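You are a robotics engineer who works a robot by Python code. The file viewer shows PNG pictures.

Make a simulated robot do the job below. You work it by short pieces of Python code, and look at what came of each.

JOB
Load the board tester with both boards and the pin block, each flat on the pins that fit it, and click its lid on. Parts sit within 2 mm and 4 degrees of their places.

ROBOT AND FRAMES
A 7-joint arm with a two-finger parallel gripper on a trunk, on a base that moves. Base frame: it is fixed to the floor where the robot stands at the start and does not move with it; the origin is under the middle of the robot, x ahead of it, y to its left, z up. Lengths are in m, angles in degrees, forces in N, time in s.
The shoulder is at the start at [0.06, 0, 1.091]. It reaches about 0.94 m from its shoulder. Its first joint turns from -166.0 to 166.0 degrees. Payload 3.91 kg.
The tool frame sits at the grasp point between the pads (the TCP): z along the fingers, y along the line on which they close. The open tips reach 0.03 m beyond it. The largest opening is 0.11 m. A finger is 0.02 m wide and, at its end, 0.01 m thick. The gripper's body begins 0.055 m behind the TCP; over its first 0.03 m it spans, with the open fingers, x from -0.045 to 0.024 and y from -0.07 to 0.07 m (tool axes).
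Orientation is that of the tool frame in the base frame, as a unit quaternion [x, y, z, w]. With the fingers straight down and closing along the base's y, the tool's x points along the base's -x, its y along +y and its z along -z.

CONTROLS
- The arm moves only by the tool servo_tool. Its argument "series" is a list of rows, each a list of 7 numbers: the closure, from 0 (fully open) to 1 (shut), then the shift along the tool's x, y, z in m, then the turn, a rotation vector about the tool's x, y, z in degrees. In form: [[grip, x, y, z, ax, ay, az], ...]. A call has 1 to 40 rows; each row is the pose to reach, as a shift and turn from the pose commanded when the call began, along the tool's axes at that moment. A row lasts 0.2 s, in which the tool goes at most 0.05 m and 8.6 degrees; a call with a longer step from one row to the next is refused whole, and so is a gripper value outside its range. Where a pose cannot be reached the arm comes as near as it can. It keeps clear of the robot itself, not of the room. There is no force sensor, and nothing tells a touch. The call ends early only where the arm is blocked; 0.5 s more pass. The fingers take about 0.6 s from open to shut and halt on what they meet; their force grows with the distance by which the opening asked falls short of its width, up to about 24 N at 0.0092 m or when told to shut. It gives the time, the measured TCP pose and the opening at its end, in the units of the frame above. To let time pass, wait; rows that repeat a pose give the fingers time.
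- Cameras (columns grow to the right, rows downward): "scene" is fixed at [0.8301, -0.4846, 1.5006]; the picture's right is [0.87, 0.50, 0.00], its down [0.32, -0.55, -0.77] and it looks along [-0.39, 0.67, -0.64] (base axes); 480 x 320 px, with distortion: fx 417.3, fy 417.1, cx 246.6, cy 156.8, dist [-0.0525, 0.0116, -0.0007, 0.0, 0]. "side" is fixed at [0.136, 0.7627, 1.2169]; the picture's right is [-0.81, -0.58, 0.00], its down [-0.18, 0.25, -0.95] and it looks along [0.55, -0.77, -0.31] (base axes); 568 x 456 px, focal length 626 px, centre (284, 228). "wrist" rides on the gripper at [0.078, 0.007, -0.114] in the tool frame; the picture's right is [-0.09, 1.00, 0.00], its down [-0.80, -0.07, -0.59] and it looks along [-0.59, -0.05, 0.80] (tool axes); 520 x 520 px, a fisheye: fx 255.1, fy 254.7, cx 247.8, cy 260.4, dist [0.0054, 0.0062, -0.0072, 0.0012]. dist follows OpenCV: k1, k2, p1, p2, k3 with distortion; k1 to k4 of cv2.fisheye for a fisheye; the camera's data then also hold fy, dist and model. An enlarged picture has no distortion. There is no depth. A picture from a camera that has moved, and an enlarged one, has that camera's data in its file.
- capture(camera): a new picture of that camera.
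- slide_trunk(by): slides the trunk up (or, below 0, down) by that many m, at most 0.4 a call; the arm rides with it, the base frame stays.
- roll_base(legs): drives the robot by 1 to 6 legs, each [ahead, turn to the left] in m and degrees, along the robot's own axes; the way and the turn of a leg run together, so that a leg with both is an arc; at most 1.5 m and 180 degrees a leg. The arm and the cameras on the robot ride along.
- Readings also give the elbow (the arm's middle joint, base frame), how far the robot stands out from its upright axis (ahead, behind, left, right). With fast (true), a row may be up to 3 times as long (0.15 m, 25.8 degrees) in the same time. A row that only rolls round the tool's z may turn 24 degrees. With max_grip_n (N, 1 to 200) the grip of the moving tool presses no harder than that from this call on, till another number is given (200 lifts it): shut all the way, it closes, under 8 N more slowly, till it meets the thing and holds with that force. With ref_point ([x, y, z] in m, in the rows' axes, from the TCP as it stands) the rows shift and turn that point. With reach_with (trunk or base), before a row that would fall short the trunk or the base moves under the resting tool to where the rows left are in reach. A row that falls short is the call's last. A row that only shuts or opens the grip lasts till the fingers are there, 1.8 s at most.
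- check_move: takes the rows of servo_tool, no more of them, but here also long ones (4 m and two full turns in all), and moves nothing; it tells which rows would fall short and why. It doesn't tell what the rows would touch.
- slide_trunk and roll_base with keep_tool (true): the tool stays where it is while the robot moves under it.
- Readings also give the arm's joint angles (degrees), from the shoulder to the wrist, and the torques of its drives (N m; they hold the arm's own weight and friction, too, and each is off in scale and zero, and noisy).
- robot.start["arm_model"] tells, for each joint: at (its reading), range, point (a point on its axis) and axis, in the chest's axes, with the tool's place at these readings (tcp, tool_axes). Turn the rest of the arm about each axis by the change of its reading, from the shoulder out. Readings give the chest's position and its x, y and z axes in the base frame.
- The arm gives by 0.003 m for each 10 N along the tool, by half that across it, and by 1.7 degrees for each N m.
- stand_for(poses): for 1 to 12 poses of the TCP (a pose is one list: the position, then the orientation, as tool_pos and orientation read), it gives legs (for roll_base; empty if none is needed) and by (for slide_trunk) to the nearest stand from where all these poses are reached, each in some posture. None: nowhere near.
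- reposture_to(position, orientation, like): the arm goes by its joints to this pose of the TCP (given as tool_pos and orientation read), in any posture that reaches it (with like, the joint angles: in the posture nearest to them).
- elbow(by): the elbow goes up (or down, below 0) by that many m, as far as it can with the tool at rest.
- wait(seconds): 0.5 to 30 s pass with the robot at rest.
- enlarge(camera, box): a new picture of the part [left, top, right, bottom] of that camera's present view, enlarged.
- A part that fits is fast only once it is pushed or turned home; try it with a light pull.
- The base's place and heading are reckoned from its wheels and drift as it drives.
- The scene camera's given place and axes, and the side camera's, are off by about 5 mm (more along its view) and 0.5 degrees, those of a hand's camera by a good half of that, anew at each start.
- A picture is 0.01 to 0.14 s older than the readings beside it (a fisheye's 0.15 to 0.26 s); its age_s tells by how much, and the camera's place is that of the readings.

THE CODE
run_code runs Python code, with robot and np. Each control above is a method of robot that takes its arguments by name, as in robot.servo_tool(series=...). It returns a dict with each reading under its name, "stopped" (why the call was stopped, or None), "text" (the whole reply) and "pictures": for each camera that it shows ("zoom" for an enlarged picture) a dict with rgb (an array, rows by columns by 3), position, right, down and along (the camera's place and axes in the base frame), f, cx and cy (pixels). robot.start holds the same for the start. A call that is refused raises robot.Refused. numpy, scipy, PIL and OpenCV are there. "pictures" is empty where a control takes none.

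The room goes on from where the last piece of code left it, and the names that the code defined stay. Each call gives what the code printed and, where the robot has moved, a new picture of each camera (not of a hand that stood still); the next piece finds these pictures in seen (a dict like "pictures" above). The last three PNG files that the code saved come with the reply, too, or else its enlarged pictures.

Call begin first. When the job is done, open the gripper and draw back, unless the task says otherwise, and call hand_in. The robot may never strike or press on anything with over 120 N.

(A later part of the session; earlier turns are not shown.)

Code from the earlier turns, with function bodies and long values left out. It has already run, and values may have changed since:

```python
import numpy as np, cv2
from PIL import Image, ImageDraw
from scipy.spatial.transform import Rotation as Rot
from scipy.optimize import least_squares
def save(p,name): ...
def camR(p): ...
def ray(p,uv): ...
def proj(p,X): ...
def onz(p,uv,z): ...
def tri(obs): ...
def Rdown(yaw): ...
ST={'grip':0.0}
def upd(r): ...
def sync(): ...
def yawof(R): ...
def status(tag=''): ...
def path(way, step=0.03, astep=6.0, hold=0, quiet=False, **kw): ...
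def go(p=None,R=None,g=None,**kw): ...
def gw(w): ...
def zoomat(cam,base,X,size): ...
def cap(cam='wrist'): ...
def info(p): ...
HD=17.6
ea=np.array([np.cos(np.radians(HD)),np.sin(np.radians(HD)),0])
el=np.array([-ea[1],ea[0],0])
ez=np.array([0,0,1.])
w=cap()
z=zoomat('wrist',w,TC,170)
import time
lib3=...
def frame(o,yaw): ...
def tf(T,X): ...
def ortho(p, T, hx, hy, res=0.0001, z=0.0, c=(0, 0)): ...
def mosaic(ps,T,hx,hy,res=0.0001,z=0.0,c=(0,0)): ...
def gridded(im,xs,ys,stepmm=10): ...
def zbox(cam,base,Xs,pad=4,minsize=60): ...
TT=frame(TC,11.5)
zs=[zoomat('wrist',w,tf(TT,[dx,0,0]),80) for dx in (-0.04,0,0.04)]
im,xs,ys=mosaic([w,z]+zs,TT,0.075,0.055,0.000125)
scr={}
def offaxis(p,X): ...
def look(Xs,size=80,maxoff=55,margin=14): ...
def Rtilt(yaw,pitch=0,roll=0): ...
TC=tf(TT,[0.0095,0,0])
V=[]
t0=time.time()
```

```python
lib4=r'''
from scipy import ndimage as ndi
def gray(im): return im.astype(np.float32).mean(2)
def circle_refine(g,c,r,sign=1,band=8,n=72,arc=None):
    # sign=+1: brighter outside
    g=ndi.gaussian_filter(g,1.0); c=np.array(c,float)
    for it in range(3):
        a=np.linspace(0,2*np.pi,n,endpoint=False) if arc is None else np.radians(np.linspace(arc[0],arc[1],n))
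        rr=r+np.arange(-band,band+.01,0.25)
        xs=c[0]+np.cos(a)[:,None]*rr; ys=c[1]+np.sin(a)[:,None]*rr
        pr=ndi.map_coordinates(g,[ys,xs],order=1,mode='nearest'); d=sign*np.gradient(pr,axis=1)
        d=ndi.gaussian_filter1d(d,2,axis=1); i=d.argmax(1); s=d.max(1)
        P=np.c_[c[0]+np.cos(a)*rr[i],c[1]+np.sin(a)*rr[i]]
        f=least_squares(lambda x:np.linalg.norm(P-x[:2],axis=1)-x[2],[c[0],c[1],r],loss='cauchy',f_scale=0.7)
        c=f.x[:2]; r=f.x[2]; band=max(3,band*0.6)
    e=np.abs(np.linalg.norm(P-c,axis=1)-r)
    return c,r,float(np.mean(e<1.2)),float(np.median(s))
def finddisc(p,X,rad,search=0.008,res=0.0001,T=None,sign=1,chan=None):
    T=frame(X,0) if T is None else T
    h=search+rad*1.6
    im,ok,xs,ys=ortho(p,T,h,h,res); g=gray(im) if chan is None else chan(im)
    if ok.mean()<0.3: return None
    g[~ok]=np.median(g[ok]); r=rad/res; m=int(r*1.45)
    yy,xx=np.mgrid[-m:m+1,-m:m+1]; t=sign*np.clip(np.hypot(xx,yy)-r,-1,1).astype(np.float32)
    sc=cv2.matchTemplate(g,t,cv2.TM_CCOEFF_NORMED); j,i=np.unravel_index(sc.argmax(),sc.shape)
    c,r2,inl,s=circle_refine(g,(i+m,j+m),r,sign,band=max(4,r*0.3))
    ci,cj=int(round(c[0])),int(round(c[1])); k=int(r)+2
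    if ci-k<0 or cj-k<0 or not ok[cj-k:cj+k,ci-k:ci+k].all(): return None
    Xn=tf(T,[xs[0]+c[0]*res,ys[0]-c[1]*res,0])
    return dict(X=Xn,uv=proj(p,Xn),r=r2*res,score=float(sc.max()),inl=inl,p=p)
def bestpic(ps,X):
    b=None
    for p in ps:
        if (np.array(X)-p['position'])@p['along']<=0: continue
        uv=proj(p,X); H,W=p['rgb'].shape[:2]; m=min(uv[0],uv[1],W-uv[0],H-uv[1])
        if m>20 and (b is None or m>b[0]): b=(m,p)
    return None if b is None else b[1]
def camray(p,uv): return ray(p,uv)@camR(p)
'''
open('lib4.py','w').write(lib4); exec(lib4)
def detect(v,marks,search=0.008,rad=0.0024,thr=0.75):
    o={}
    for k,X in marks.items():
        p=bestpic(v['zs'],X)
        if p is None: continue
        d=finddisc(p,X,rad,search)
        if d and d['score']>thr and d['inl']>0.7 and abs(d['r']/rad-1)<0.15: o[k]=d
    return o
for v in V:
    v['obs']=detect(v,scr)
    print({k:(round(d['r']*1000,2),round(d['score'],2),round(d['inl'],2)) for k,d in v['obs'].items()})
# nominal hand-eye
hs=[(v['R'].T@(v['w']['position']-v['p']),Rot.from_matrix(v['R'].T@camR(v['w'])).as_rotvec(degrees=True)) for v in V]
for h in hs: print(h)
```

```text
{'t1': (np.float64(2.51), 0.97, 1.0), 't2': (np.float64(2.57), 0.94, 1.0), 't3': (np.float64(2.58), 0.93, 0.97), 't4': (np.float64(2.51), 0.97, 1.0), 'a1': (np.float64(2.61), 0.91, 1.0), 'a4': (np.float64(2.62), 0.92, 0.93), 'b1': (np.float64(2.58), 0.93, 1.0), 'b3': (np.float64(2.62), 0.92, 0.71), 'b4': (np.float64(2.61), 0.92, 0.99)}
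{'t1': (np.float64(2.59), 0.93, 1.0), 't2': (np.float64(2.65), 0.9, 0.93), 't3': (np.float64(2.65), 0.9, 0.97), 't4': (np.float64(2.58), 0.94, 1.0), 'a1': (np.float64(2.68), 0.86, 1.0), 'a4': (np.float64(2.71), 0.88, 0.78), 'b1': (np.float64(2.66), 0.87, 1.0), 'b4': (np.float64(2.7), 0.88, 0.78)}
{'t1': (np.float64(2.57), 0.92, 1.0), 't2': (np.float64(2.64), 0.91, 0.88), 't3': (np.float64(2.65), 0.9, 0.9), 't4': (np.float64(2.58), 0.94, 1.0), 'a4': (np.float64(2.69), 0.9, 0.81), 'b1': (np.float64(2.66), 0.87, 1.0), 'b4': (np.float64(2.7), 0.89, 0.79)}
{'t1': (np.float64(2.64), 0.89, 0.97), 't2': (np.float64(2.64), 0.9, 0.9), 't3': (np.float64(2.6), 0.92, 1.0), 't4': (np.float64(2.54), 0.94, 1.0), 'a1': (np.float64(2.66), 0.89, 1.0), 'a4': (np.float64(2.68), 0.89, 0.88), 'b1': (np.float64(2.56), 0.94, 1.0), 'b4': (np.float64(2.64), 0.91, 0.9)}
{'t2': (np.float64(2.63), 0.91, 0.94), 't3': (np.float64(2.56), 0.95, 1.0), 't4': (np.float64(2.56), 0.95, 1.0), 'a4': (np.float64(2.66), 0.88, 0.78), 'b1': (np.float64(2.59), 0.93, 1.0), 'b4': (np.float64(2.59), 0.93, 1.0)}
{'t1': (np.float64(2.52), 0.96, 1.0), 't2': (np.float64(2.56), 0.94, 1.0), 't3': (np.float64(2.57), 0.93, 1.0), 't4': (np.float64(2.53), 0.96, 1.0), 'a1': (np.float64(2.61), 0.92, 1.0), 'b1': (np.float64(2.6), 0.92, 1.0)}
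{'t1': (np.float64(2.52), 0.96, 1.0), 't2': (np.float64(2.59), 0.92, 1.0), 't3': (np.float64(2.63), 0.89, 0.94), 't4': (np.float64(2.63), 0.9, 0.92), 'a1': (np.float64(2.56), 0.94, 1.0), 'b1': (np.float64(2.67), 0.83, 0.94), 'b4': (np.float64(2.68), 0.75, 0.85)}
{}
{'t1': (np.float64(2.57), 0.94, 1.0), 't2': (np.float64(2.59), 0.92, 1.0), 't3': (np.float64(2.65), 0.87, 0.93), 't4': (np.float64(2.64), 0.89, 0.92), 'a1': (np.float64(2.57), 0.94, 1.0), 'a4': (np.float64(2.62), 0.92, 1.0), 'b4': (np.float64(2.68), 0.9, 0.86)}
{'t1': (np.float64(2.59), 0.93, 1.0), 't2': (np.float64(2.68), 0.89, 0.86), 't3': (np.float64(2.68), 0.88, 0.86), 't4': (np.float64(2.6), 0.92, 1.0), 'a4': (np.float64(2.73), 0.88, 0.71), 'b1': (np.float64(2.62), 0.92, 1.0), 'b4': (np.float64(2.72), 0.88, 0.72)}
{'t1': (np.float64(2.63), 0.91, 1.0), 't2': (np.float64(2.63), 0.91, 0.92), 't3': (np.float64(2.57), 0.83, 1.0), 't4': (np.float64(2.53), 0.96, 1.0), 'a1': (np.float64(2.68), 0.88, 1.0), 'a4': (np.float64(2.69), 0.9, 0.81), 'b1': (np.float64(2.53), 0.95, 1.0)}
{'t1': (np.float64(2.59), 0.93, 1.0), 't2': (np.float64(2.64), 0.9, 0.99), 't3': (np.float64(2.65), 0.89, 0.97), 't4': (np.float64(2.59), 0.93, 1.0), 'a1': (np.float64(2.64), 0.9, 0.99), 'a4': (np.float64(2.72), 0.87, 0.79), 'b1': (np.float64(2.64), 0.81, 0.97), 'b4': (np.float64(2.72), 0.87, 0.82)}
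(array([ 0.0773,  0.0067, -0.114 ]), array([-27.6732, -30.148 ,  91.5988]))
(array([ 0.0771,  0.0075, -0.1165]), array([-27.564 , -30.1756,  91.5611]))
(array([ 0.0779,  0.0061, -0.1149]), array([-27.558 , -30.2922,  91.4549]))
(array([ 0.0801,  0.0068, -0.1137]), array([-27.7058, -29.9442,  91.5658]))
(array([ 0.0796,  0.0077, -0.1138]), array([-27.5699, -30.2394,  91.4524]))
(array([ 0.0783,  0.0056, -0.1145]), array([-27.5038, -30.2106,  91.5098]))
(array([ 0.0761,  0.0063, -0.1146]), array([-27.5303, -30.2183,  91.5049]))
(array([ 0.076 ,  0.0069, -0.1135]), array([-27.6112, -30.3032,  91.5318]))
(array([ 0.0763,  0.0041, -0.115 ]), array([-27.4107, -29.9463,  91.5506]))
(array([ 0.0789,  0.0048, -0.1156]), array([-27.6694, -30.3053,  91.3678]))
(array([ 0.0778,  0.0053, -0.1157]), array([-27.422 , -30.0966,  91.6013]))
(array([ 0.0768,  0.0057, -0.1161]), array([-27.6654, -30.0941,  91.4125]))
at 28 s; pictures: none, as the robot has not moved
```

```python
def T4(R,p):
    T=np.eye(4);T[:3,:3]=R;T[:3,3]=p;return T
def v2T(x): return T4(Rot.from_rotvec(x[3:6]).as_matrix(),x[:3])
def T2v(T): return np.r_[T[:3,3],Rot.from_matrix(T[:3,:3]).as_rotvec()]
inv=np.linalg.inv
HE0=T4(Rot.from_rotvec(np.mean([h[1] for h in hs],0),degrees=True).as_matrix(),[0.078,0.007,-0.114])
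def setpose(v,Tc):
    v['Tc']=Tc
    for p in [v['w']]+v['zs']:
        p.setdefault('orig',(p['position'],p['right'],p['down'],p['along']))
        p['position']=Tc[:3,3].copy();p['right']=Tc[:3,0].copy();p['down']=Tc[:3,1].copy();p['along']=Tc[:3,2].copy()
def bundle(V,marks,HE,verbose=True):
    Vs=[v for v in V if len(v['obs'])>=4]
    keys=[k for k in marks if sum(k in v['obs'] for v in Vs)>=2]
    ob=[[(keys.index(k),camray(d['p'],d['uv'])) for k,d in v['obs'].items() if k in keys] for v in Vs]
    x0=np.r_[np.zeros(6),np.zeros(6),np.concatenate([marks[k] for k in keys]),np.zeros(6*len(Vs))]
    nk=len(keys)
    def unpack(x):
        H=HE@v2T(x[:6]); off=x[6:12]; P=x[12:12+3*nk].reshape(-1,3); D=x[12+3*nk:].reshape(-1,6)
        Ts=[T4(v['cR'],v['cp'])@v2T(d) for v,d in zip(Vs,D)]
        return H,off,P,D,Ts
    def res(x,parts=False):
        H,off,P,D,Ts=unpack(x); r1=[];r2=[];r3=[]
        for v,o,T in zip(Vs,ob,Ts):
            Tc=T@H
            for i,d in o:
                c=Tc[:3,:3].T@(P[i]-Tc[:3,3]); c/=np.linalg.norm(c); r1.append(np.cross(c,d))
            r2.append(np.r_[T[:3,3]-v['p'],Rot.from_matrix(T[:3,:3]@v['R'].T).as_rotvec()])
            r3.append(np.r_[T[:3,3]-v['cp'],Rot.from_matrix(T[:3,:3]@v['cR'].T).as_rotvec()]-off)
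        r1,r2,r3=map(np.array,(r1,r2,r3))
        if parts: return r1,r2,r3
        return np.r_[r1.ravel()/0.0003,(r2/np.r_[[0.0007]*3,[0.0025]*3]).ravel(),(r3/np.r_[[0.0004]*3,[0.0015]*3]).ravel(),x[:3]/0.003,x[3:6]/0.006]
    f=least_squares(res,x0,loss='soft_l1',f_scale=2,x_scale=0.001)
    H,off,P,D,Ts=unpack(f.x); r1,r2,r3=res(f.x,True)
    C=np.linalg.inv(f.jac.T@f.jac)
    if verbose:
        print('ray rms mrad',np.sqrt((r1**2).sum(1).mean())*1000,'max',np.linalg.norm(r1,axis=1).max()*1000)
        print('HE',H[:3,3],'delta',f.x[:3]*1000,np.degrees(f.x[3:6]),'sd',np.sqrt(np.diag(C))[:3]*1000,np.degrees(np.sqrt(np.diag(C))[3:6]))
        print('off',off[:3]*1000,np.degrees(off[3:]))
        print('vs meas',(r2[:,:3].std(0)*1000),np.degrees(r2[:,3:].std(0)))
        print('vs cmd');print(np.c_[r3[:,:3]*1000,np.degrees(r3[:,3:])].round(2))
    for v,T in zip(Vs,Ts): setpose(v,T@H); v['T']=T
    return H,off,{k:P[i] for i,k in enumerate(keys)}
HE,OFF,M=bundle(V,scr,HE0)
for k in M: print(k,M[k])
```

```text
ray rms mrad 0.1592703274781602 max 0.49363037660547
HE [ 0.08    0.0065 -0.1138] delta [-0.6373 -1.6825 -0.9693] [ 0.1243 -0.0647 -0.1805] sd [0.369  0.5117 0.9913] [0.0691 0.1103 0.1187]
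off [-1.0681  0.6892  0.5358] [-0.0675 -0.0231 -0.0625]
vs meas [0.7532 1.395  0.596 ] [0.1043 0.0753 0.2004]
vs cmd
[[-1.68 -3.26  1.05 -0.11  0.2  -0.05]
 [-0.89  0.63  0.03  0.02  0.04 -0.04]
 [ 0.24  0.86 -0.79  0.11 -0.08 -0.01]
 [ 0.31 -0.14 -0.52 -0.    0.15  0.02]
 [-0.01 -0.23 -0.1  -0.12  0.09 -0.23]
 [ 0.68 -0.53 -0.19  0.02 -0.18  0.42]
 [ 0.25 -0.31 -0.07  0.02  0.2   0.29]
 [-0.38 -0.13  0.17  0.02 -0.04 -0.27]
 [ 0.31  0.51  1.    0.02 -0.24  0.16]
 [ 0.86 -0.   -0.16 -0.04 -0.06 -0.05]
 [-0.61  0.63  0.05  0.03 -0.06 -0.01]]
t1 [0.6353 0.2263 0.827 ]
t2 [0.7217 0.2545 0.8269]
t3 [0.7449 0.1831 0.8269]
t4 [0.6586 0.1549 0.8269]
a1 [0.577 0.252 0.827]
a4 [0.7629 0.3126 0.8269]
b1 [0.6251 0.1045 0.8268]
b4 [0.8111 0.1652 0.8267]
at 28 s; pictures: none, as the robot has not moved
```

```python
V=V[1:]
for k in scr:
    if k not in M: M[k]=scr[k]+(M[k[0]+'4']-scr[k[0]+'4'])
def Tcmd():
    return T4(Rot.from_rotvec(OFF[3:]).as_matrix()@ST['cR'],ST['cp']+OFF[:3])
def settle(t=0.6):
    return upd(robot.wait(seconds=t))
def look(Xs,size=80,maxoff=58,margin=14,extra=[]):
    settle()
    w=cap(); zs=[]
    v={'w':w,'zs':zs,'p':ST['p'].copy(),'R':ST['R'].copy(),'cp':ST['cp'].copy(),'cR':ST['cR'].copy(),'gw':ST['w'],'j':ST['r']['joint angles']}
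    setpose(v,Tcmd()@HE)
    todo=[np.array(X) for X in Xs if offaxis(w,X)<maxoff]
    todo=[X for X in todo if size/2<proj(w,X)[0]<520-size/2 and size/2<proj(w,X)[1]<305]
    while todo:
        uv=np.array([proj(w,X) for X in todo]); grp=[0]
        for i in np.argsort(np.linalg.norm(uv-uv[0],axis=1))[1:]:
            g=uv[grp+[i]]
            if (g.max(0)-g.min(0)).max()<size-2*margin: grp.append(i)
        g=uv[grp]; c=(g.max(0)+g.min(0))/2
        l,t=int(c[0]-size/2),int(c[1]-size/2)
        try: zs.append(robot.enlarge(camera='wrist',box=[l,t,l+size,t+size])['pictures']['zoom'])
        except robot.Refused as e: print('refused',e)
        todo=[X for i,X in enumerate(todo) if i not in grp]
    v['ex']=[]
    for X,s in extra:
        c=proj(w,X); l,t=int(np.clip(c[0]-s/2,0,520-s)),int(np.clip(c[1]-s/2,0,520-s))
        z=robot.enlarge(camera='wrist',box=[l,t,l+s,t+s])['pictures']['zoom']; zs.append(z); v['ex'].append(z)
    setpose(v,Tcmd()@HE); v['T']=Tcmd()
    return v
def localize(v,search=0.006,verbose=True):
    v['obs']=detect(v,M,search=search,rad=0.0025)
    ob=[(M[k],camray(d['p'],d['uv'])) for k,d in v['obs'].items()]
    T0=T4(Rot.from_rotvec(OFF[3:]).as_matrix()@v['cR'],v['cp']+OFF[:3])
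    def res(x):
        Tc=T0@v2T(x)@HE; r=[]
        for X,d in ob:
            c=Tc[:3,:3].T@(X-Tc[:3,3]); r.append(np.cross(c/np.linalg.norm(c),d)/0.0002)
        return np.r_[np.ravel(r),x[:3]/0.001,x[3:]/0.004]
    f=least_squares(res,np.zeros(6),loss='soft_l1',f_scale=2,x_scale=0.001)
    T=T0@v2T(f.x); v['T']=T; v['T0']=T0; setpose(v,T@HE)
    if verbose: print('loc',list(v['obs']),'rms mrad %.2f'%(np.sqrt((f.fun[:-6]**2).sum()/max(1,len(ob)))*0.2),'true-cmd mm',((T[:3,3]-T0[:3,3])*1000).round(2),'deg',Rot.from_matrix(T[:3,:3]@T0[:3,:3].T).as_rotvec(degrees=True).round(2))
    return T
BLK=np.array([0.698,0.368,0.84]); BLU=np.array([0.596,0.347,0.828])
VA=[]
mid=(BLK+BLU)/2
for (X,dz,yaw) in [(BLU+0.03*ea,0.075,0),(BLK+0.02*ea,0.08,0),(BLK,0.08,50)]:
    go(np.r_[X[:2],0.835+dz],Rtilt(HD+yaw))
    v=look([M[k] for k in M if k[0] in 'at'],extra=[(BLU,110),(BLK,150)]); v['obs']=detect(v,M,rad=0.0025); VA.append(v); print(list(v['obs']))
save(VA[0]['ex'][0],'a.png'); save(VA[1]['ex'][1],'b.png'); save(VA[2]['ex'][1],'c.png')
```

```text
t 29.3 p [0.6238 0.357  0.9109] yaw 17.49 w 0.1104 meas-cmd mm [-0.8   0.93  0.9 ] deg [-0.06 -0.36 -0.11] stopped None
['t1', 't4', 'a1', 'a4', 'b1', 'a2', 'a3']
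 t 31.1 p [0.7163 0.3733 0.9175] yaw 17.61 w 0.1104 meas-cmd mm [-0.76 -0.75  2.5 ] deg [-0.    0.    0.01] stopped None
['t1', 't2', 'a1', 'a4', 'b1']
 t 33.8 p [0.6965 0.3678 0.9155] yaw 67.73 w 0.1104 meas-cmd mm [-1.5 -0.2  0.5] deg [-0.1  -0.06  0.13] stopped None
['t2', 'a4', 'a2', 'a3']
at 34 s; pictures: scene, wrist, side, a.png, b.png, c.png
```

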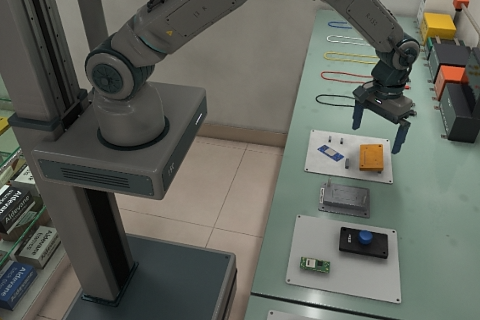

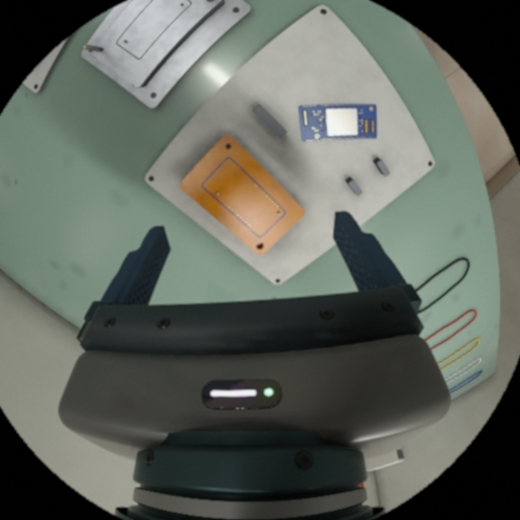

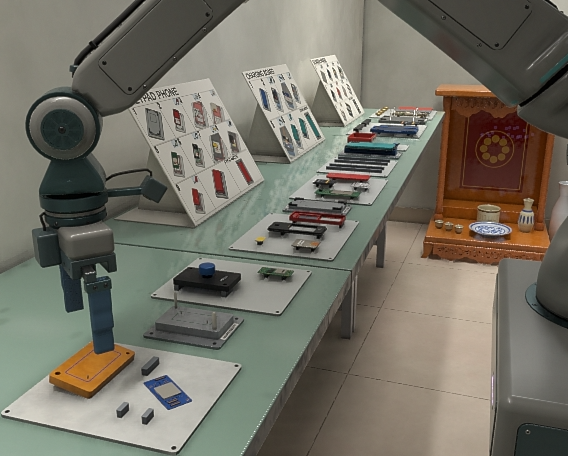

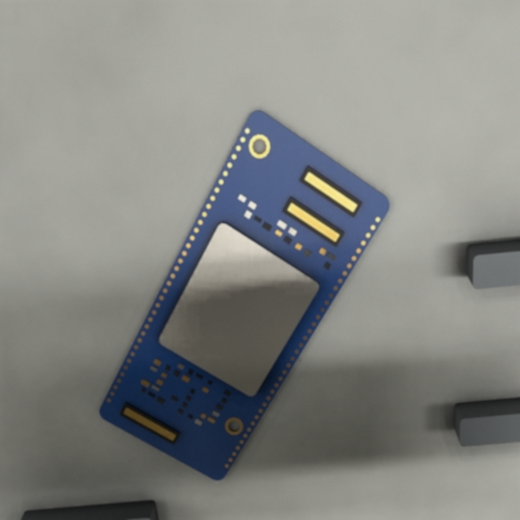

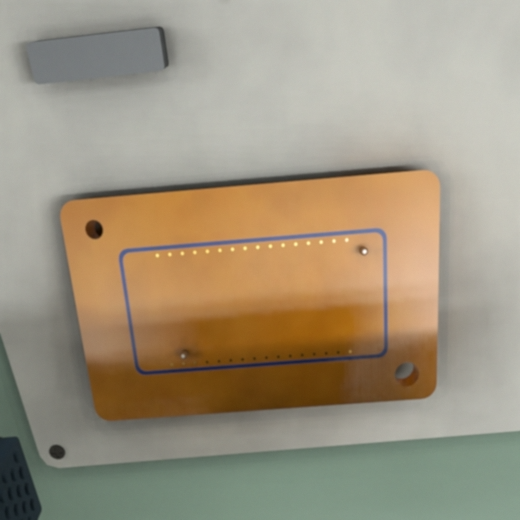

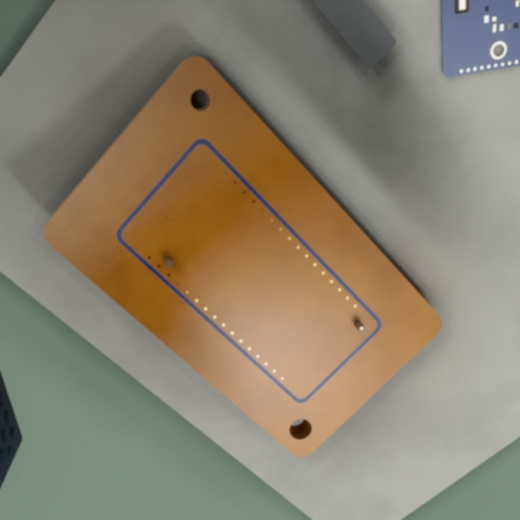

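```python
for (X,dz,yaw) in [(BLK,0.08,100),(BLU,0.065,40),(BLU,0.065,-30)]:
    go(np.r_[X[:2],0.835+dz],Rtilt(HD+yaw))
    v=look([M[k] for k in M if k[0] in 'at'],extra=[(BLU,110),(BLK,150)]); v['obs']=detect(v,M,rad=0.0025); VA.append(v); print(list(v['obs']))
save(VA[3]['ex'][1],'a.png'); save(VA[4]['ex'][0],'b.png'); save(VA[5]['ex'][0],'c.png')
```

```text
t 36.6 p [0.6963 0.3679 0.9151] yaw 117.64 w 0.1104 meas-cmd mm [-1.7 -0.1  0.1] deg [-0.16 -0.04  0.04] stopped None
['t1', 't2', 'a1', 'a4', 'a3']
 t 39.7 p [0.5946 0.3467 0.8997] yaw 57.80 w 0.1104 meas-cmd mm [-1.4 -0.3 -0.3] deg [-0.15 -0.21  0.2 ] stopped None
['t1', 't2', 'a4', 'a2']
 t 43.0 p [0.5958 0.3482 0.9006] yaw -12.63 w 0.1104 meas-cmd mm [-0.2  1.2  0.6] deg [ 0.2  -0.25 -0.23] stopped None
['a1']
at 44 s; pictures: scene, wrist, side, a.png, b.png, c.png
```

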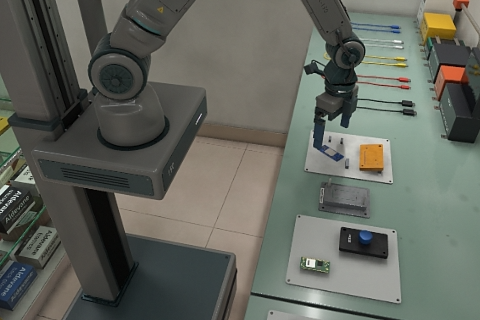

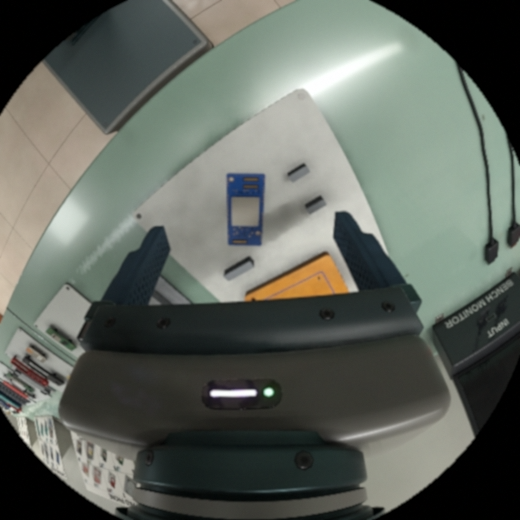

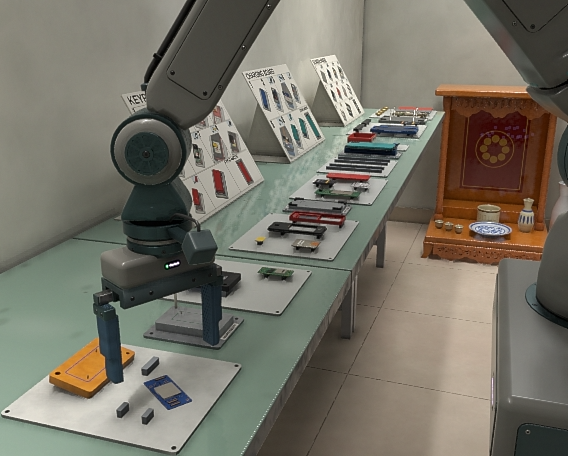

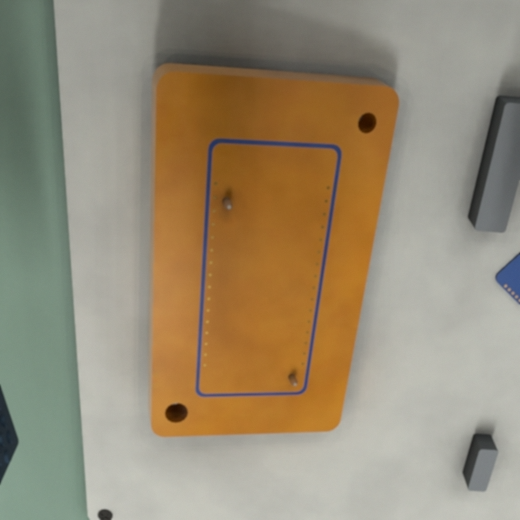

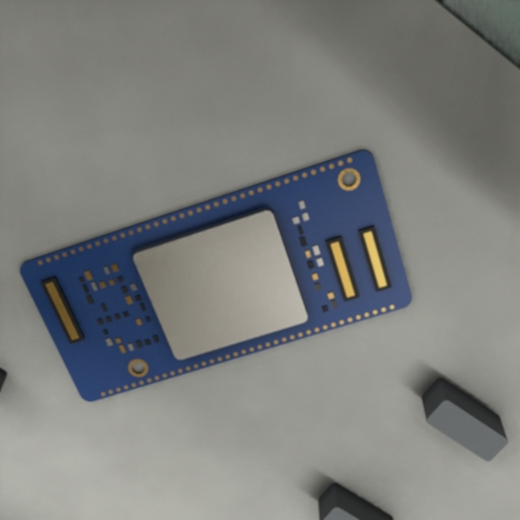

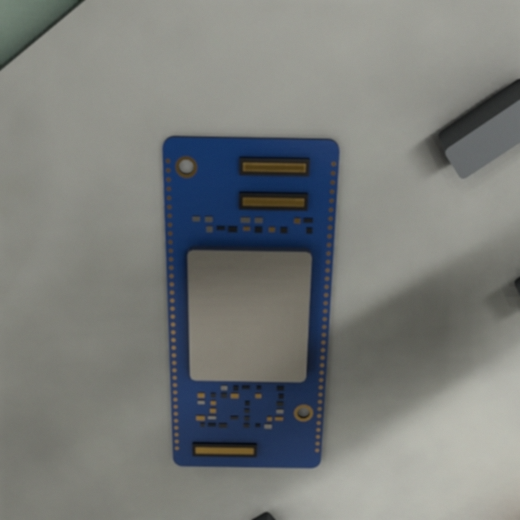

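```python
GRN=np.array([0.70,0.003,0.833]); LID=np.array([0.764,0.096,0.842])
VB=[]
go(np.r_[ST['cp'][:2],0.93])
for (X,dz,yaw) in [(LID+0.02*ea,0.095,0),(LID,0.095,-50),(GRN+0.03*ea,0.085,0),(GRN,0.08,-40),(GRN,0.08,30)]:
    go(np.r_[X[:2],0.835+dz],Rtilt(HD+yaw))
    v=look([M[k] for k in M if k[0] in 'bt'],extra=[(GRN,100),(LID,150)]); v['obs']=detect(v,M,rad=0.0025); VB.append(v); print(list(v['obs']))
save(VB[0]['ex'][1],'a.png'); save(VB[2]['ex'][0],'b.png'); save(VB[4]['ex'][0],'c.png')
```

```text
t 44.3 p [0.5942 0.3486 0.9287] yaw -12.52 w 0.1104 meas-cmd mm [-1.8  1.6 -1.3] deg [-0.11  0.01 -0.12] stopped None
 t 46.9 p [0.7836 0.1024 0.9321] yaw 17.38 w 0.1104 meas-cmd mm [0.54 0.35 2.1 ] deg [ 0.29  0.39 -0.22] stopped None
['t3', 't4', 'a1', 'a4', 'b4', 'b2']
 t 49.6 p [0.7633 0.0956 0.9293] yaw -32.63 w 0.1104 meas-cmd mm [-0.7 -0.4 -0.7] deg [-0.11  0.03 -0.23] stopped None
['t2', 't3', 't4', 'b1', 'b4', 'b2', 'b3']
 t 52.3 p [0.7267 0.0119 0.921 ] yaw 17.61 w 0.1104 meas-cmd mm [-1.9  -0.17  1.  ] deg [ 0.02 -0.11  0.01] stopped None
['t3', 't4', 'b1', 'b3']
 t 54.7 p [0.6985 0.0032 0.9147] yaw -22.60 w 0.1104 meas-cmd mm [-1.5  0.2 -0.3] deg [-0.04 -0.22 -0.2 ] stopped None
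['t3', 't4', 'b4']
 t 58.1 p [0.6986 0.0037 0.915 ] yaw 47.90 w 0.1104 meas-cmd mm [-1.4  0.7  0. ] deg [-0.01 -0.26  0.3 ] stopped None
['b1', 'b3']
at 59 s; pictures: scene, wrist, side, a.png, b.png, c.png
```

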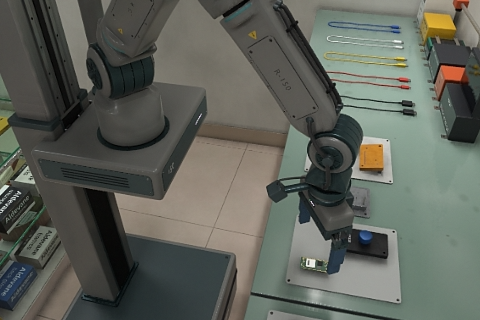

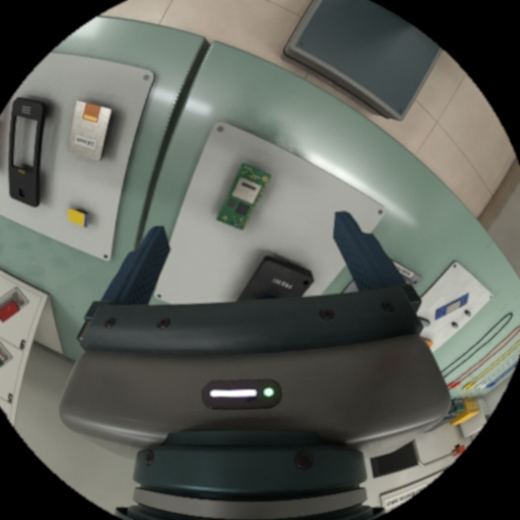

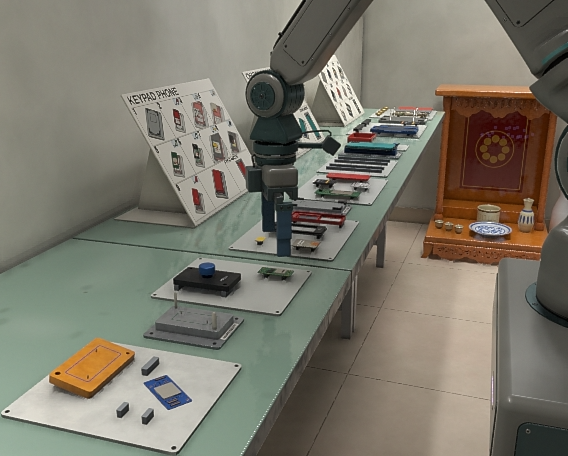

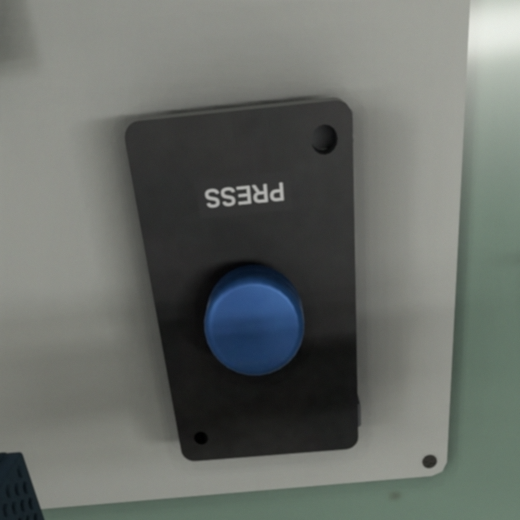

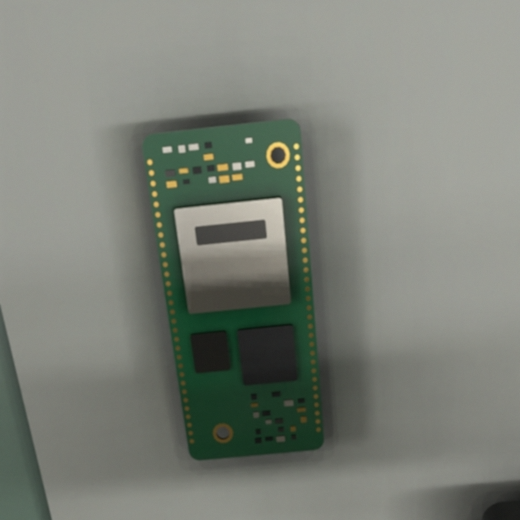

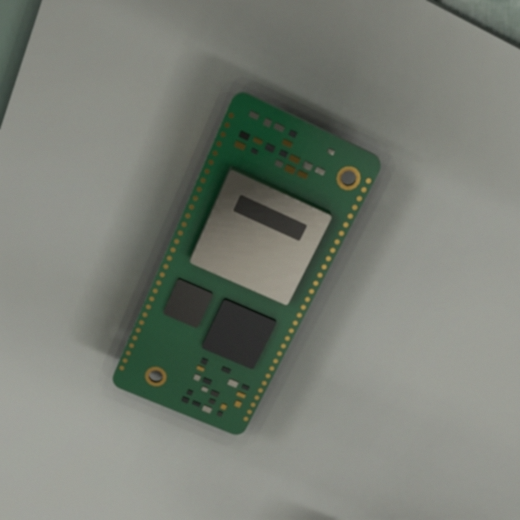

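```python
ALL=V+VA+VB
HE,OFF,M2=bundle(ALL,M,HE); M.update(M2)
for k in M: print(k,M[k])
for v in ALL:
    if len(v['obs'])<4: localize(v)
for v in ALL:
    v['obs']=detect(v,M,search=0.003,rad=0.0025,thr=0.7); print(list(v['obs']))
HE,OFF,M2=bundle(ALL,M,HE); M.update(M2)
for k in M: print(k,M[k])
```

```text
ray rms mrad 0.1569088825656487 max 0.4504709430999176
HE [ 0.081   0.0069 -0.1149] delta [ 0.2912 -0.1909 -1.5336] [-0.0116 -0.1836  0.2036] sd [0.2068 0.4446 0.5149] [0.0517 0.053  0.056 ]
off [-1.1166  0.3187  0.51  ] [-0.0796 -0.0428 -0.0824]
vs meas [0.6926 0.8438 0.6834] [0.0892 0.0767 0.1661]
vs cmd
[[-1.09  0.71 -0.07  0.02  0.06 -0.05]
 [-0.41  0.99 -0.73  0.11 -0.05 -0.02]
 [-0.03 -0.08 -0.58 -0.01  0.17  0.  ]
 [-0.39 -0.25 -0.11 -0.16  0.14 -0.25]
 [ 0.51 -0.31 -0.17  0.04 -0.15  0.38]
 [ 0.19 -0.29  0.    0.01  0.21  0.27]
 [-0.57 -0.03  0.29  0.04  0.02 -0.3 ]
 [ 0.1   0.49  1.23 -0.03 -0.23  0.15]
 [ 0.66  0.08  0.04 -0.01 -0.1  -0.07]
 [-0.56  0.67 -0.16  0.02 -0.05 -0.02]
 [ 0.66  0.05  1.58  0.02 -0.14  0.03]
 [-0.86 -0.95  0.63 -0.02 -0.02 -0.02]
 [ 0.37 -0.    0.06 -0.02  0.06  0.16]
 [ 0.18 -0.09 -0.51 -0.02 -0.07 -0.01]
 [-0.57 -0.13 -1.42 -0.08 -0.01  0.32]
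 [ 1.09 -0.29  1.59  0.16  0.19 -0.21]
 [ 0.01 -0.21 -0.45 -0.07  0.07 -0.06]
 [ 0.55  0.01  0.06  0.   -0.07 -0.05]]
t1 [0.6344 0.2263 0.8255]
t2 [0.7219 0.2543 0.8255]
t3 [0.7451 0.182  0.8255]
t4 [0.6576 0.154  0.8256]
a1 [0.5756 0.2526 0.8254]
a4 [0.764  0.3129 0.8255]
b1 [0.6234 0.1032 0.8256]
b4 [0.8119 0.1635 0.8254]
a2 [0.5261 0.4076 0.826 ]
a3 [0.7144 0.4681 0.8255]
b2 [ 0.673  -0.0518  0.8256]
b3 [0.8615 0.0083 0.8256]
loc ['t1', 't2', 't4', 'a1', 'a4', 'b1'] rms mrad 0.12 true-cmd mm [-0.29 -0.52  0.43] deg [-0.02  0.07  0.39]
loc ['a1'] rms mrad 0.00 true-cmd mm [-0.01  0.46 -0.29] deg [ 0.06 -0.   -0.01]
loc ['t3', 't4', 'b4', 'b2'] rms mrad 0.03 true-cmd mm [ 0.32  0.36 -0.18] deg [-0.01 -0.15  0.21]
loc ['b1', 'b2', 'b3'] rms mrad 0.03 true-cmd mm [ 0.69  0.24 -0.03] deg [-0.1  -0.18  0.26]
['t1', 't2', 't3', 't4', 'a1', 'a4', 'b1', 'b4']
['t1', 't2', 't3', 't4', 'a4', 'b1', 'b4', 'b2']
['t1', 't2', 't3', 't4', 'a1', 'a4', 'b1', 'b4', 'a2']
['t2', 't3', 't4', 'a4', 'b1', 'b4']
['t1', 't2', 't3', 't4', 'a1', 'b1', 'b2']
['t1', 't2', 't3', 't4', 'a1', 'a4', 'b1', 'b4']
['t1', 't2', 't4', 'a1', 'a4', 'b1']
['t1', 't2', 't3', 't4', 'a1', 'a4', 'b1', 'b4']
['t1', 't2', 't3', 't4', 'a4', 'b1', 'b4']
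['t1', 't2', 't3', 't4', 'a1', 'a4', 'b1', 'a2']
['t1', 't2', 't3', 't4', 'a1', 'a4', 'b1', 'b4']
['t1', 't4', 'a1', 'a4', 'b1', 'a2', 'a3']
['t1', 't2', 'a1', 'a4']
['t2', 'a4', 'a2', 'a3']
['t1', 't2', 'a1', 'a4', 'a3']
['t1', 't2', 'a4', 'a2']
['a1']
['t3', 't4', 'a1', 'a4', 'b4', 'b2']
['t2', 't3', 't4', 'a4', 'b1', 'b4', 'b2', 'b3']
['t3', 't4', 'b1', 'b2', 'b3']
['t3', 't4', 'b4', 'b2']
['b1', 'b2', 'b3']
ray rms mrad 0.1491607875558429 max 0.5031060210486564
HE [ 0.081   0.007  -0.1149] delta [ 0.0775  0.0275 -0.0273] [-0.0131 -0.0142  0.0003] sd [0.1807 0.4187 0.5071] [0.0415 0.0465 0.0503]
off [-1.1859  0.3301  0.4879] [-0.0818 -0.06   -0.0655]
vs meas [0.6857 0.822  0.6821] [0.0881 0.0857 0.1614]
vs cmd
[[-1.09  0.7  -0.1   0.03  0.08 -0.08]
 [-0.44  0.99 -0.8   0.12 -0.04 -0.04]
 [ 0.06 -0.16 -0.61  0.01  0.2  -0.02]
 [-0.29 -0.25 -0.14 -0.18  0.14 -0.28]
 [ 0.51 -0.5  -0.2   0.14 -0.13  0.35]
 [ 0.16 -0.27  0.02  0.04  0.22  0.24]
 [-0.36 -0.33  0.43 -0.05  0.03  0.36]
 [-0.64 -0.    0.29  0.06  0.02 -0.33]
 [ 0.1   0.48  1.18 -0.03 -0.21  0.14]
 [ 0.63  0.1  -0.   -0.02 -0.11 -0.1 ]
 [-0.55  0.66 -0.19  0.03 -0.03 -0.04]
 [ 0.55  0.14  1.47  0.02 -0.17  0.02]
 [-0.77 -0.82  0.57 -0.04  0.01 -0.06]
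 [ 0.41  0.01 -0.02 -0.01  0.04  0.15]
 [ 0.35 -0.01 -0.55 -0.04 -0.07 -0.03]
 [-0.6  -0.13 -1.58 -0.08 -0.01  0.33]
 [ 1.1  -0.33  1.72  0.13  0.21 -0.23]
 [ 0.06 -0.14 -0.41 -0.1   0.11 -0.09]
 [ 0.34 -0.02  0.01 -0.01 -0.1  -0.11]
 [ 0.24  0.25 -0.03 -0.01 -0.11  0.18]]
t1 [0.6344 0.2264 0.8254]
t2 [0.722  0.2544 0.8254]
t3 [0.7451 0.182  0.8254]
t4 [0.6575 0.154  0.8255]
a1 [0.5756 0.2527 0.8253]
a4 [0.7641 0.313  0.8253]
b1 [0.6234 0.1032 0.8255]
b4 [0.812  0.1635 0.8253]
a2 [0.526  0.4078 0.8256]
a3 [0.7145 0.4683 0.8253]
b2 [ 0.6729 -0.052   0.8256]
b3 [0.8615 0.0082 0.8256]
at 59 s; pictures: none, as the robot has not moved
```

```python
tc=np.mean([M['t%d'%i] for i in (1,2,3,4)],0); d=(M['t2']+M['t3']-M['t1']-M['t4']); TY=np.degrees(np.arctan2(d[1],d[0])); print(tc,TY)
TT=frame(tc,TY)
ims=[]
for i in (10,3,6,4):
    v=V[i]
    im,xs,ys=mosaic([v['w']]+v['zs'],TT,0.06,0.04,0.00016,z=0.009)
    ims.append(gridded(im,xs,ys))
save(np.vstack([np.hstack(ims[:2]),np.hstack(ims[2:])]),'a.png')
```

```text
[0.6898 0.2042 0.8254] 17.726678966728784
at 59 s; pictures: a.png
```

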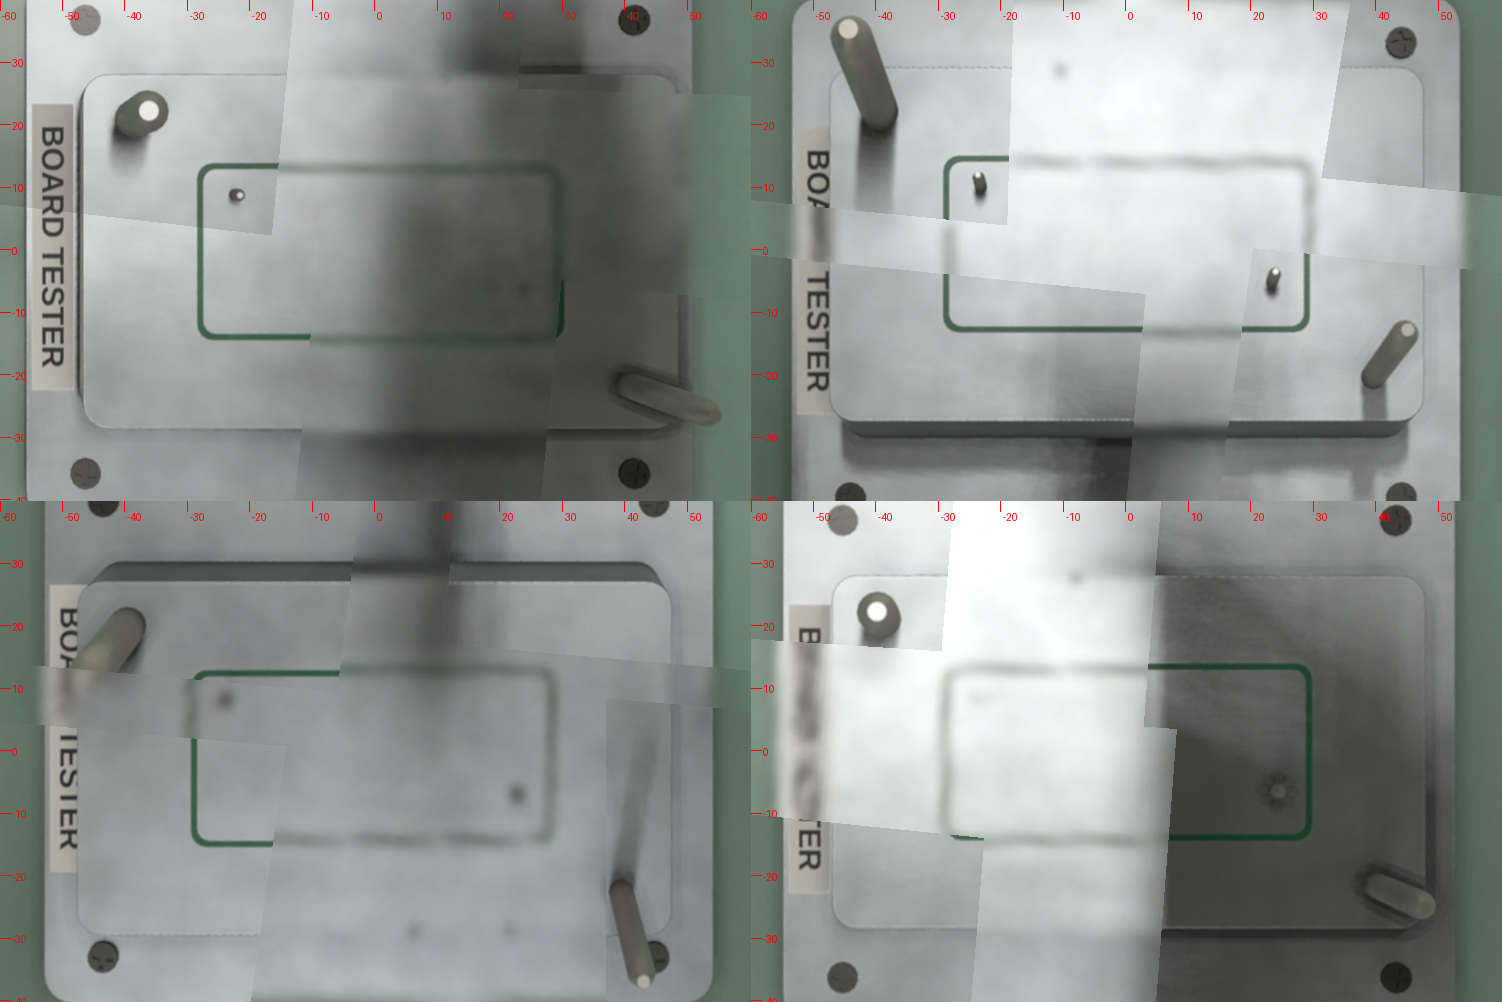

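```python
lib5=r'''
def rr_sdf(q,hx,hy,r):
    a=np.abs(q[:,:2])-[hx-r,hy-r]
    return np.linalg.norm(np.maximum(a,0),axis=1)+np.minimum(a.max(1),0)-r
def rr_pts(hx,hy,r,ds=0.001,sides='+x-x+y-y'):
    P=[];N=[]
    for s in (1,-1):
        c='+' if s>0 else '-'
        if c+'y' in sides:
            for x in np.arange(-hx+r,hx-r,ds): P.append([x,s*hy,0]);N.append([0,s,0])
        if c+'x' in sides:
            for y in np.arange(-hy+r,hy-r,ds): P.append([s*hx,y,0]);N.append([s,0,0])
    return np.array(P),np.array(N,float)
def ci_pts(c,r,n=36):
    a=np.linspace(0,2*np.pi,n,endpoint=False); N=np.c_[np.cos(a),np.sin(a),0*a]
    return np.r_[c[:2],0]+r*N,N
def ch_gray(im): return im.astype(np.float32).mean(2)
def ch_green(im): im=im.astype(np.float32); return 200*(im[...,1]-im[...,0])/(im.sum(2)+30)
def ch_blue(im): im=im.astype(np.float32); return 200*(im[...,2]-im[...,0])/(im.sum(2)+30)
def ch_orange(im): return -ch_blue(im)
def ch_bg(im): im=im.astype(np.float32); return 200*(im[...,2]-im[...,1])/(im.sum(2)+30)
def edge_obs(ps,T,P,N,chan,mode,rng,minf=500,thr=0.3,w=0.0004):
    # mode: 'in' channel higher inside, 'out' higher outside, 'ridge'
    Pw=tf(T,P); Nw=N@T[:3,:3].T; s=np.arange(-rng,rng+1e-9,0.00004)
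    Tw=np.cross(Nw,T[:3,2]); O=[];D=[];I=[];S=[]
    best=np.full(len(P),-1); bf=np.zeros(len(P))
    for j,p in enumerate(ps):
        if p['f']<minf: continue
        H,W=p['rgb'].shape[:2]
        a=proj(p,Pw+Nw*rng);b=proj(p,Pw-Nw*rng)
        ok=(np.minimum(a,b).min(1)>4)&(np.maximum(a,b)[:,0]<W-5)&(np.maximum(a,b)[:,1]<H-5)&(p['f']>bf)
        best[ok]=j;bf[ok]=p['f']
    for j,p in enumerate(ps):
        idx=np.where(best==j)[0]
        if not len(idx): continue
        g=chan(p['rgb']); pr=0
        for t in (-0.0003,0,0.0003):
            Q=Pw[idx,None]+Nw[idx,None]*s[None,:,None]+t*Tw[idx,None]
            uv=proj(p,Q.reshape(-1,3)); pr=pr+ndi.map_coordinates(g,[uv[:,1],uv[:,0]],order=1,mode='nearest').reshape(len(idx),-1)/3
        if mode=='ridge': d=-ndi.gaussian_filter1d(pr,w/0.00004,axis=1,order=2,mode='nearest')*(w/0.00004)**2
        else: d=ndi.gaussian_filter1d(pr,3,axis=1,order=1,mode='nearest')*(3 if mode=='out' else -3)
        k=d.argmax(1); st=d.max(1)
        good=(k>1)&(k<len(s)-2)&(st>thr)
        Q=Pw[idx]+Nw[idx]*s[k][:,None]; dd=Q-p['position']; dd/=np.linalg.norm(dd,axis=1,keepdims=True)
        O+=[np.tile(p['position'],(good.sum(),1))];D+=[dd[good]];I+=[idx[good]];S+=[st[good]]
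    if not O: return np.zeros((0,3)),np.zeros((0,3))
    O,D,S=np.vstack(O),np.vstack(D),np.concatenate(S)
    k=S>0.3*np.median(S) if len(S) else []
    return O[k],D[k]
def hit(T,O,D,z=0):
    o=(O-T[:3,3])@T[:3,:3]; d=D@T[:3,:3]
    return o+d*((z-o[:,2])/d[:,2])[:,None]
def fit_rr(views,T,dims,chan,mode,free=(1,1,1,0,0,1),freedim=True,rngs=(0.003,0.0012,0.0006),sides='+x-x+y-y',verbose=True):
    free=np.array(free,bool); dims=np.array(dims,float)
    for rng in rngs:
        P,N=rr_pts(*dims,sides=sides); ob=[edge_obs(ps,T,P,N,chan,mode,rng) for ps in views]
        O=np.vstack([o[0] for o in ob]);D=np.vstack([o[1] for o in ob])
        def un(x):
            y=np.zeros(6);y[free]=x[:free.sum()]; dm=dims.copy()
            if freedim: dm[:2]+=x[-2:]
            return T@v2T(y),dm
        def res(x):
            T2,dm=un(x); return rr_sdf(hit(T2,O,D),*dm)*1000
        f=least_squares(res,np.zeros(free.sum()+2*freedim),loss='cauchy',f_scale=max(0.08,rng*100),x_scale=0.001)
        T,dims=un(f.x)
    if verbose: print('n',[len(o[0]) for o in ob],'med res mm %.3f'%np.median(np.abs(f.fun)),'size mm',(dims[:2]*2000).round(2),desc(T))
    return T,dims
def desc(T,ref=None):
    if ref is not None: T=inv(ref)@T
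    e=Rot.from_matrix(T[:3,:3]).as_euler('ZYX',degrees=True)
    return 'pos mm %s yaw %.2f pitch %.2f roll %.2f'%((T[:3,3]*1000).round(2),*e)
def shift(T,x=0,y=0,z=0,yaw=0): return T@frame([x,y,z],yaw)
def tri_disc(views,T,c,rad,sign,search=0.0015,chan=None,thr=0.6,res=0.00004,iters=2,verbose=True):
    X=tf(T,c)
    for it in range(iters):
        ob=[];rs=[]
        for ps in views:
            p=bestpic([q for q in ps if q['f']>500],X)
            if p is None: continue
            T2=T.copy();T2[:3,3]=X
            d=finddisc(p,X,rad,search,res,T2,sign,chan)
            if d and d['score']>thr and abs(d['r']/rad-1)<0.3: ob.append((p,d['uv']));rs.append(d['r'])
        if len(ob)<2: print('few',len(ob)); return None
        X,e=tri(ob)
        while max(e)>0.25 and len(ob)>2:
            i=int(np.argmax(e));ob.pop(i);rs.pop(i);X,e=tri(ob)
    if verbose: print('disc',(tf(inv(T),X)*1000).round(2),'r %.2f'%(np.median(rs)*1000),e)
    return X
'''
open('lib5.py','w').write(lib5); exec(lib5)
tv=[v['zs'] for v in V]
TD,dg=fit_rr(tv,shift(TT,z=0.0115),(0.029,0.0137,0.002),ch_green,'ridge')
print(desc(TD,TT))
TD=shift(TT,z=(inv(TT)@TD)[2,3])
pinA=tri_disc(tv,TD,[-0.0232,0.0087,0.005],0.0005,-1,search=0.002)
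pinB=tri_disc(tv,TD,[0.0232,-0.0062,0.005],0.0005,-1,search=0.002)
postA=tri_disc(tv,TD,[-0.0393,0.021,0.026],0.0014,-1,search=0.003)
postB=tri_disc(tv,TD,[0.0393,-0.021,0.026],0.001,-1,search=0.003)
```

```text
n [30, 48, 89, 68, 65, 48, 47, 61, 76, 43, 48] med res mm 0.002 size mm [56.95 26.98] pos mm [689.76 204.21 837.18] yaw 17.73 pitch 0.00 roll 0.00
pos mm [ 0.01  0.   11.76] yaw 0.00 pitch 0.00 roll 0.00
disc [-22.95   8.98   4.57] r 0.44 [0.01, 0.07, 0.04, 0.07, 0.02]
disc [22.96 -6.04  4.64] r 0.42 [0.07, 0.05, 0.1, 0.04]
disc [-38.94  21.02  23.87] r 1.36 [0.04, 0.05, 0.05, 0.07, 0.05, 0.11, 0.08, 0.03]
disc [ 38.98 -20.96  23.99] r 0.88 [0.07, 0.03, 0.04, 0.02, 0.05, 0.07, 0.06]
at 59 s; pictures: none, as the robot has not moved
```

```python
gv=[[v['ex'][0]] for v in VB[2:]]+[[VB[0]['ex'][0]],[VB[1]['ex'][0]]]
h1=tri([(VB[2]['ex'][0],(278,155)),(VB[4]['ex'][0],(349,178))]);h2=tri([(VB[2]['ex'][0],(223,433)),(VB[4]['ex'][0],(156,376))]);print(h1,h2)
d=h2[0]-h1[0]; TG=frame((h1[0]+h2[0])/2,np.degrees(np.arctan2(d[1],d[0])-np.arctan2(-15,46))); TG=shift(TG,y=-0.0015); print(desc(TG),np.linalg.norm(d))
bv=[[VA[i]['ex'][0]] for i in (0,1,2,4)]
h1=tri([(VA[0]['ex'][0],(259,146)),(VA[4]['ex'][0],(349,179))]);h2=tri([(VA[0]['ex'][0],(234,426)),(VA[4]['ex'][0],(138,368))]);print(h1,h2)
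TB=frame((h1[0]+h2[0])/2,-12.5); print(np.linalg.norm(h1[0]-h2[0]))
kv=[[VA[i]['ex'][1]] for i in (0,1,2,3)]
k={}
for n,a,b,c in [('big',(406,374),(301,429),(176,413)),('small',(94,229),(200,100),(367,122)),('p1',(364,251),(361,326),(293,377)),('p2',(184,356),(168,262),(228,204)),('c1',(384,231),(380,324),(305,392)),('c2',(123,253),(202,142),(338,148)),('c3',(138,371),(119,235),(212,143)),('c4',(384,353),(301,401),(199,394))]:
    X,e=tri([(VA[1]['ex'][1],a),(VA[2]['ex'][1],b),(VA[3]['ex'][1],c)]);k[n]=X;print(n,X,e)
ex=k['c2']+k['c3']-k['c1']-k['c4'];ex/=np.linalg.norm(ex); ey=k['c4']+k['c3']-k['c1']-k['c2'];ey-=ex*(ex@ey);ey/=np.linalg.norm(ey)
TK=T4(np.array([ex,ey,np.cross(ex,ey)]).T,(k['c1']+k['c2']+k['c3']+k['c4'])/4);print(desc(TK))
for n in k: print(n,tf(inv(TK),k[n])*1000)
a=gridded(*mosaic(gv[0],TG,0.04,0.022,0.0001)); b=gridded(*mosaic(bv[0],TB,0.04,0.022,0.0001))
save(np.vstack([a,b]),'a.png'); save(gridded(*mosaic(kv[1],TK,0.056,0.036,0.000125)),'b.png')
```

```text
(array([0.6782, 0.0001, 0.8363]), [0.05, 0.05]) (array([ 0.7265, -0.0001,  0.8358]), [0.07, 0.07])
pos mm [702.79  -1.4  836.05] yaw 17.77 pitch 0.00 roll 0.00 0.0483122280765109
(array([0.5725, 0.3405, 0.826 ]), [0.0, 0.0]) (array([0.6251, 0.346 , 0.8258]), [0.03, 0.03])
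0.05292354198615595
big [0.7072 0.4079 0.8453] [0.14, 0.24, 0.12]
small [0.6906 0.3215 0.8361] [0.16, 0.08, 0.12]
p1 [0.6802 0.3886 0.8396] [0.43, 0.63, 0.64]
p2 [0.7147 0.3486 0.8457] [0.42, 0.23, 0.22]
c1 [0.6751 0.392  0.838 ] [0.52, 0.29, 0.38]
c2 [0.6946 0.3293 0.8371] [0.19, 0.18, 0.34]
c3 [0.7224 0.3375 0.844 ] [0.2, 0.3, 0.21]
c4 [0.7033 0.4005 0.844 ] [0.18, 0.17, 0.06]
pos mm [698.86 364.8  840.77] yaw -72.92 pitch 0.39 roll 12.47
big [-38.7291  21.0937  -0.2516]
small [ 38.9759 -21.0328   0.1239]
p1 [-28.191  -10.9154   1.001 ]
p2 [20.1187 11.2019  2.6595]
c1 [-32.9513 -15.0498   0.2531]
c2 [ 32.708  -14.9002  -0.2531]
c3 [33.0267 14.9002  0.2531]
c4 [-32.7834  15.0498  -0.2531]
at 59 s; pictures: a.png, b.png
```

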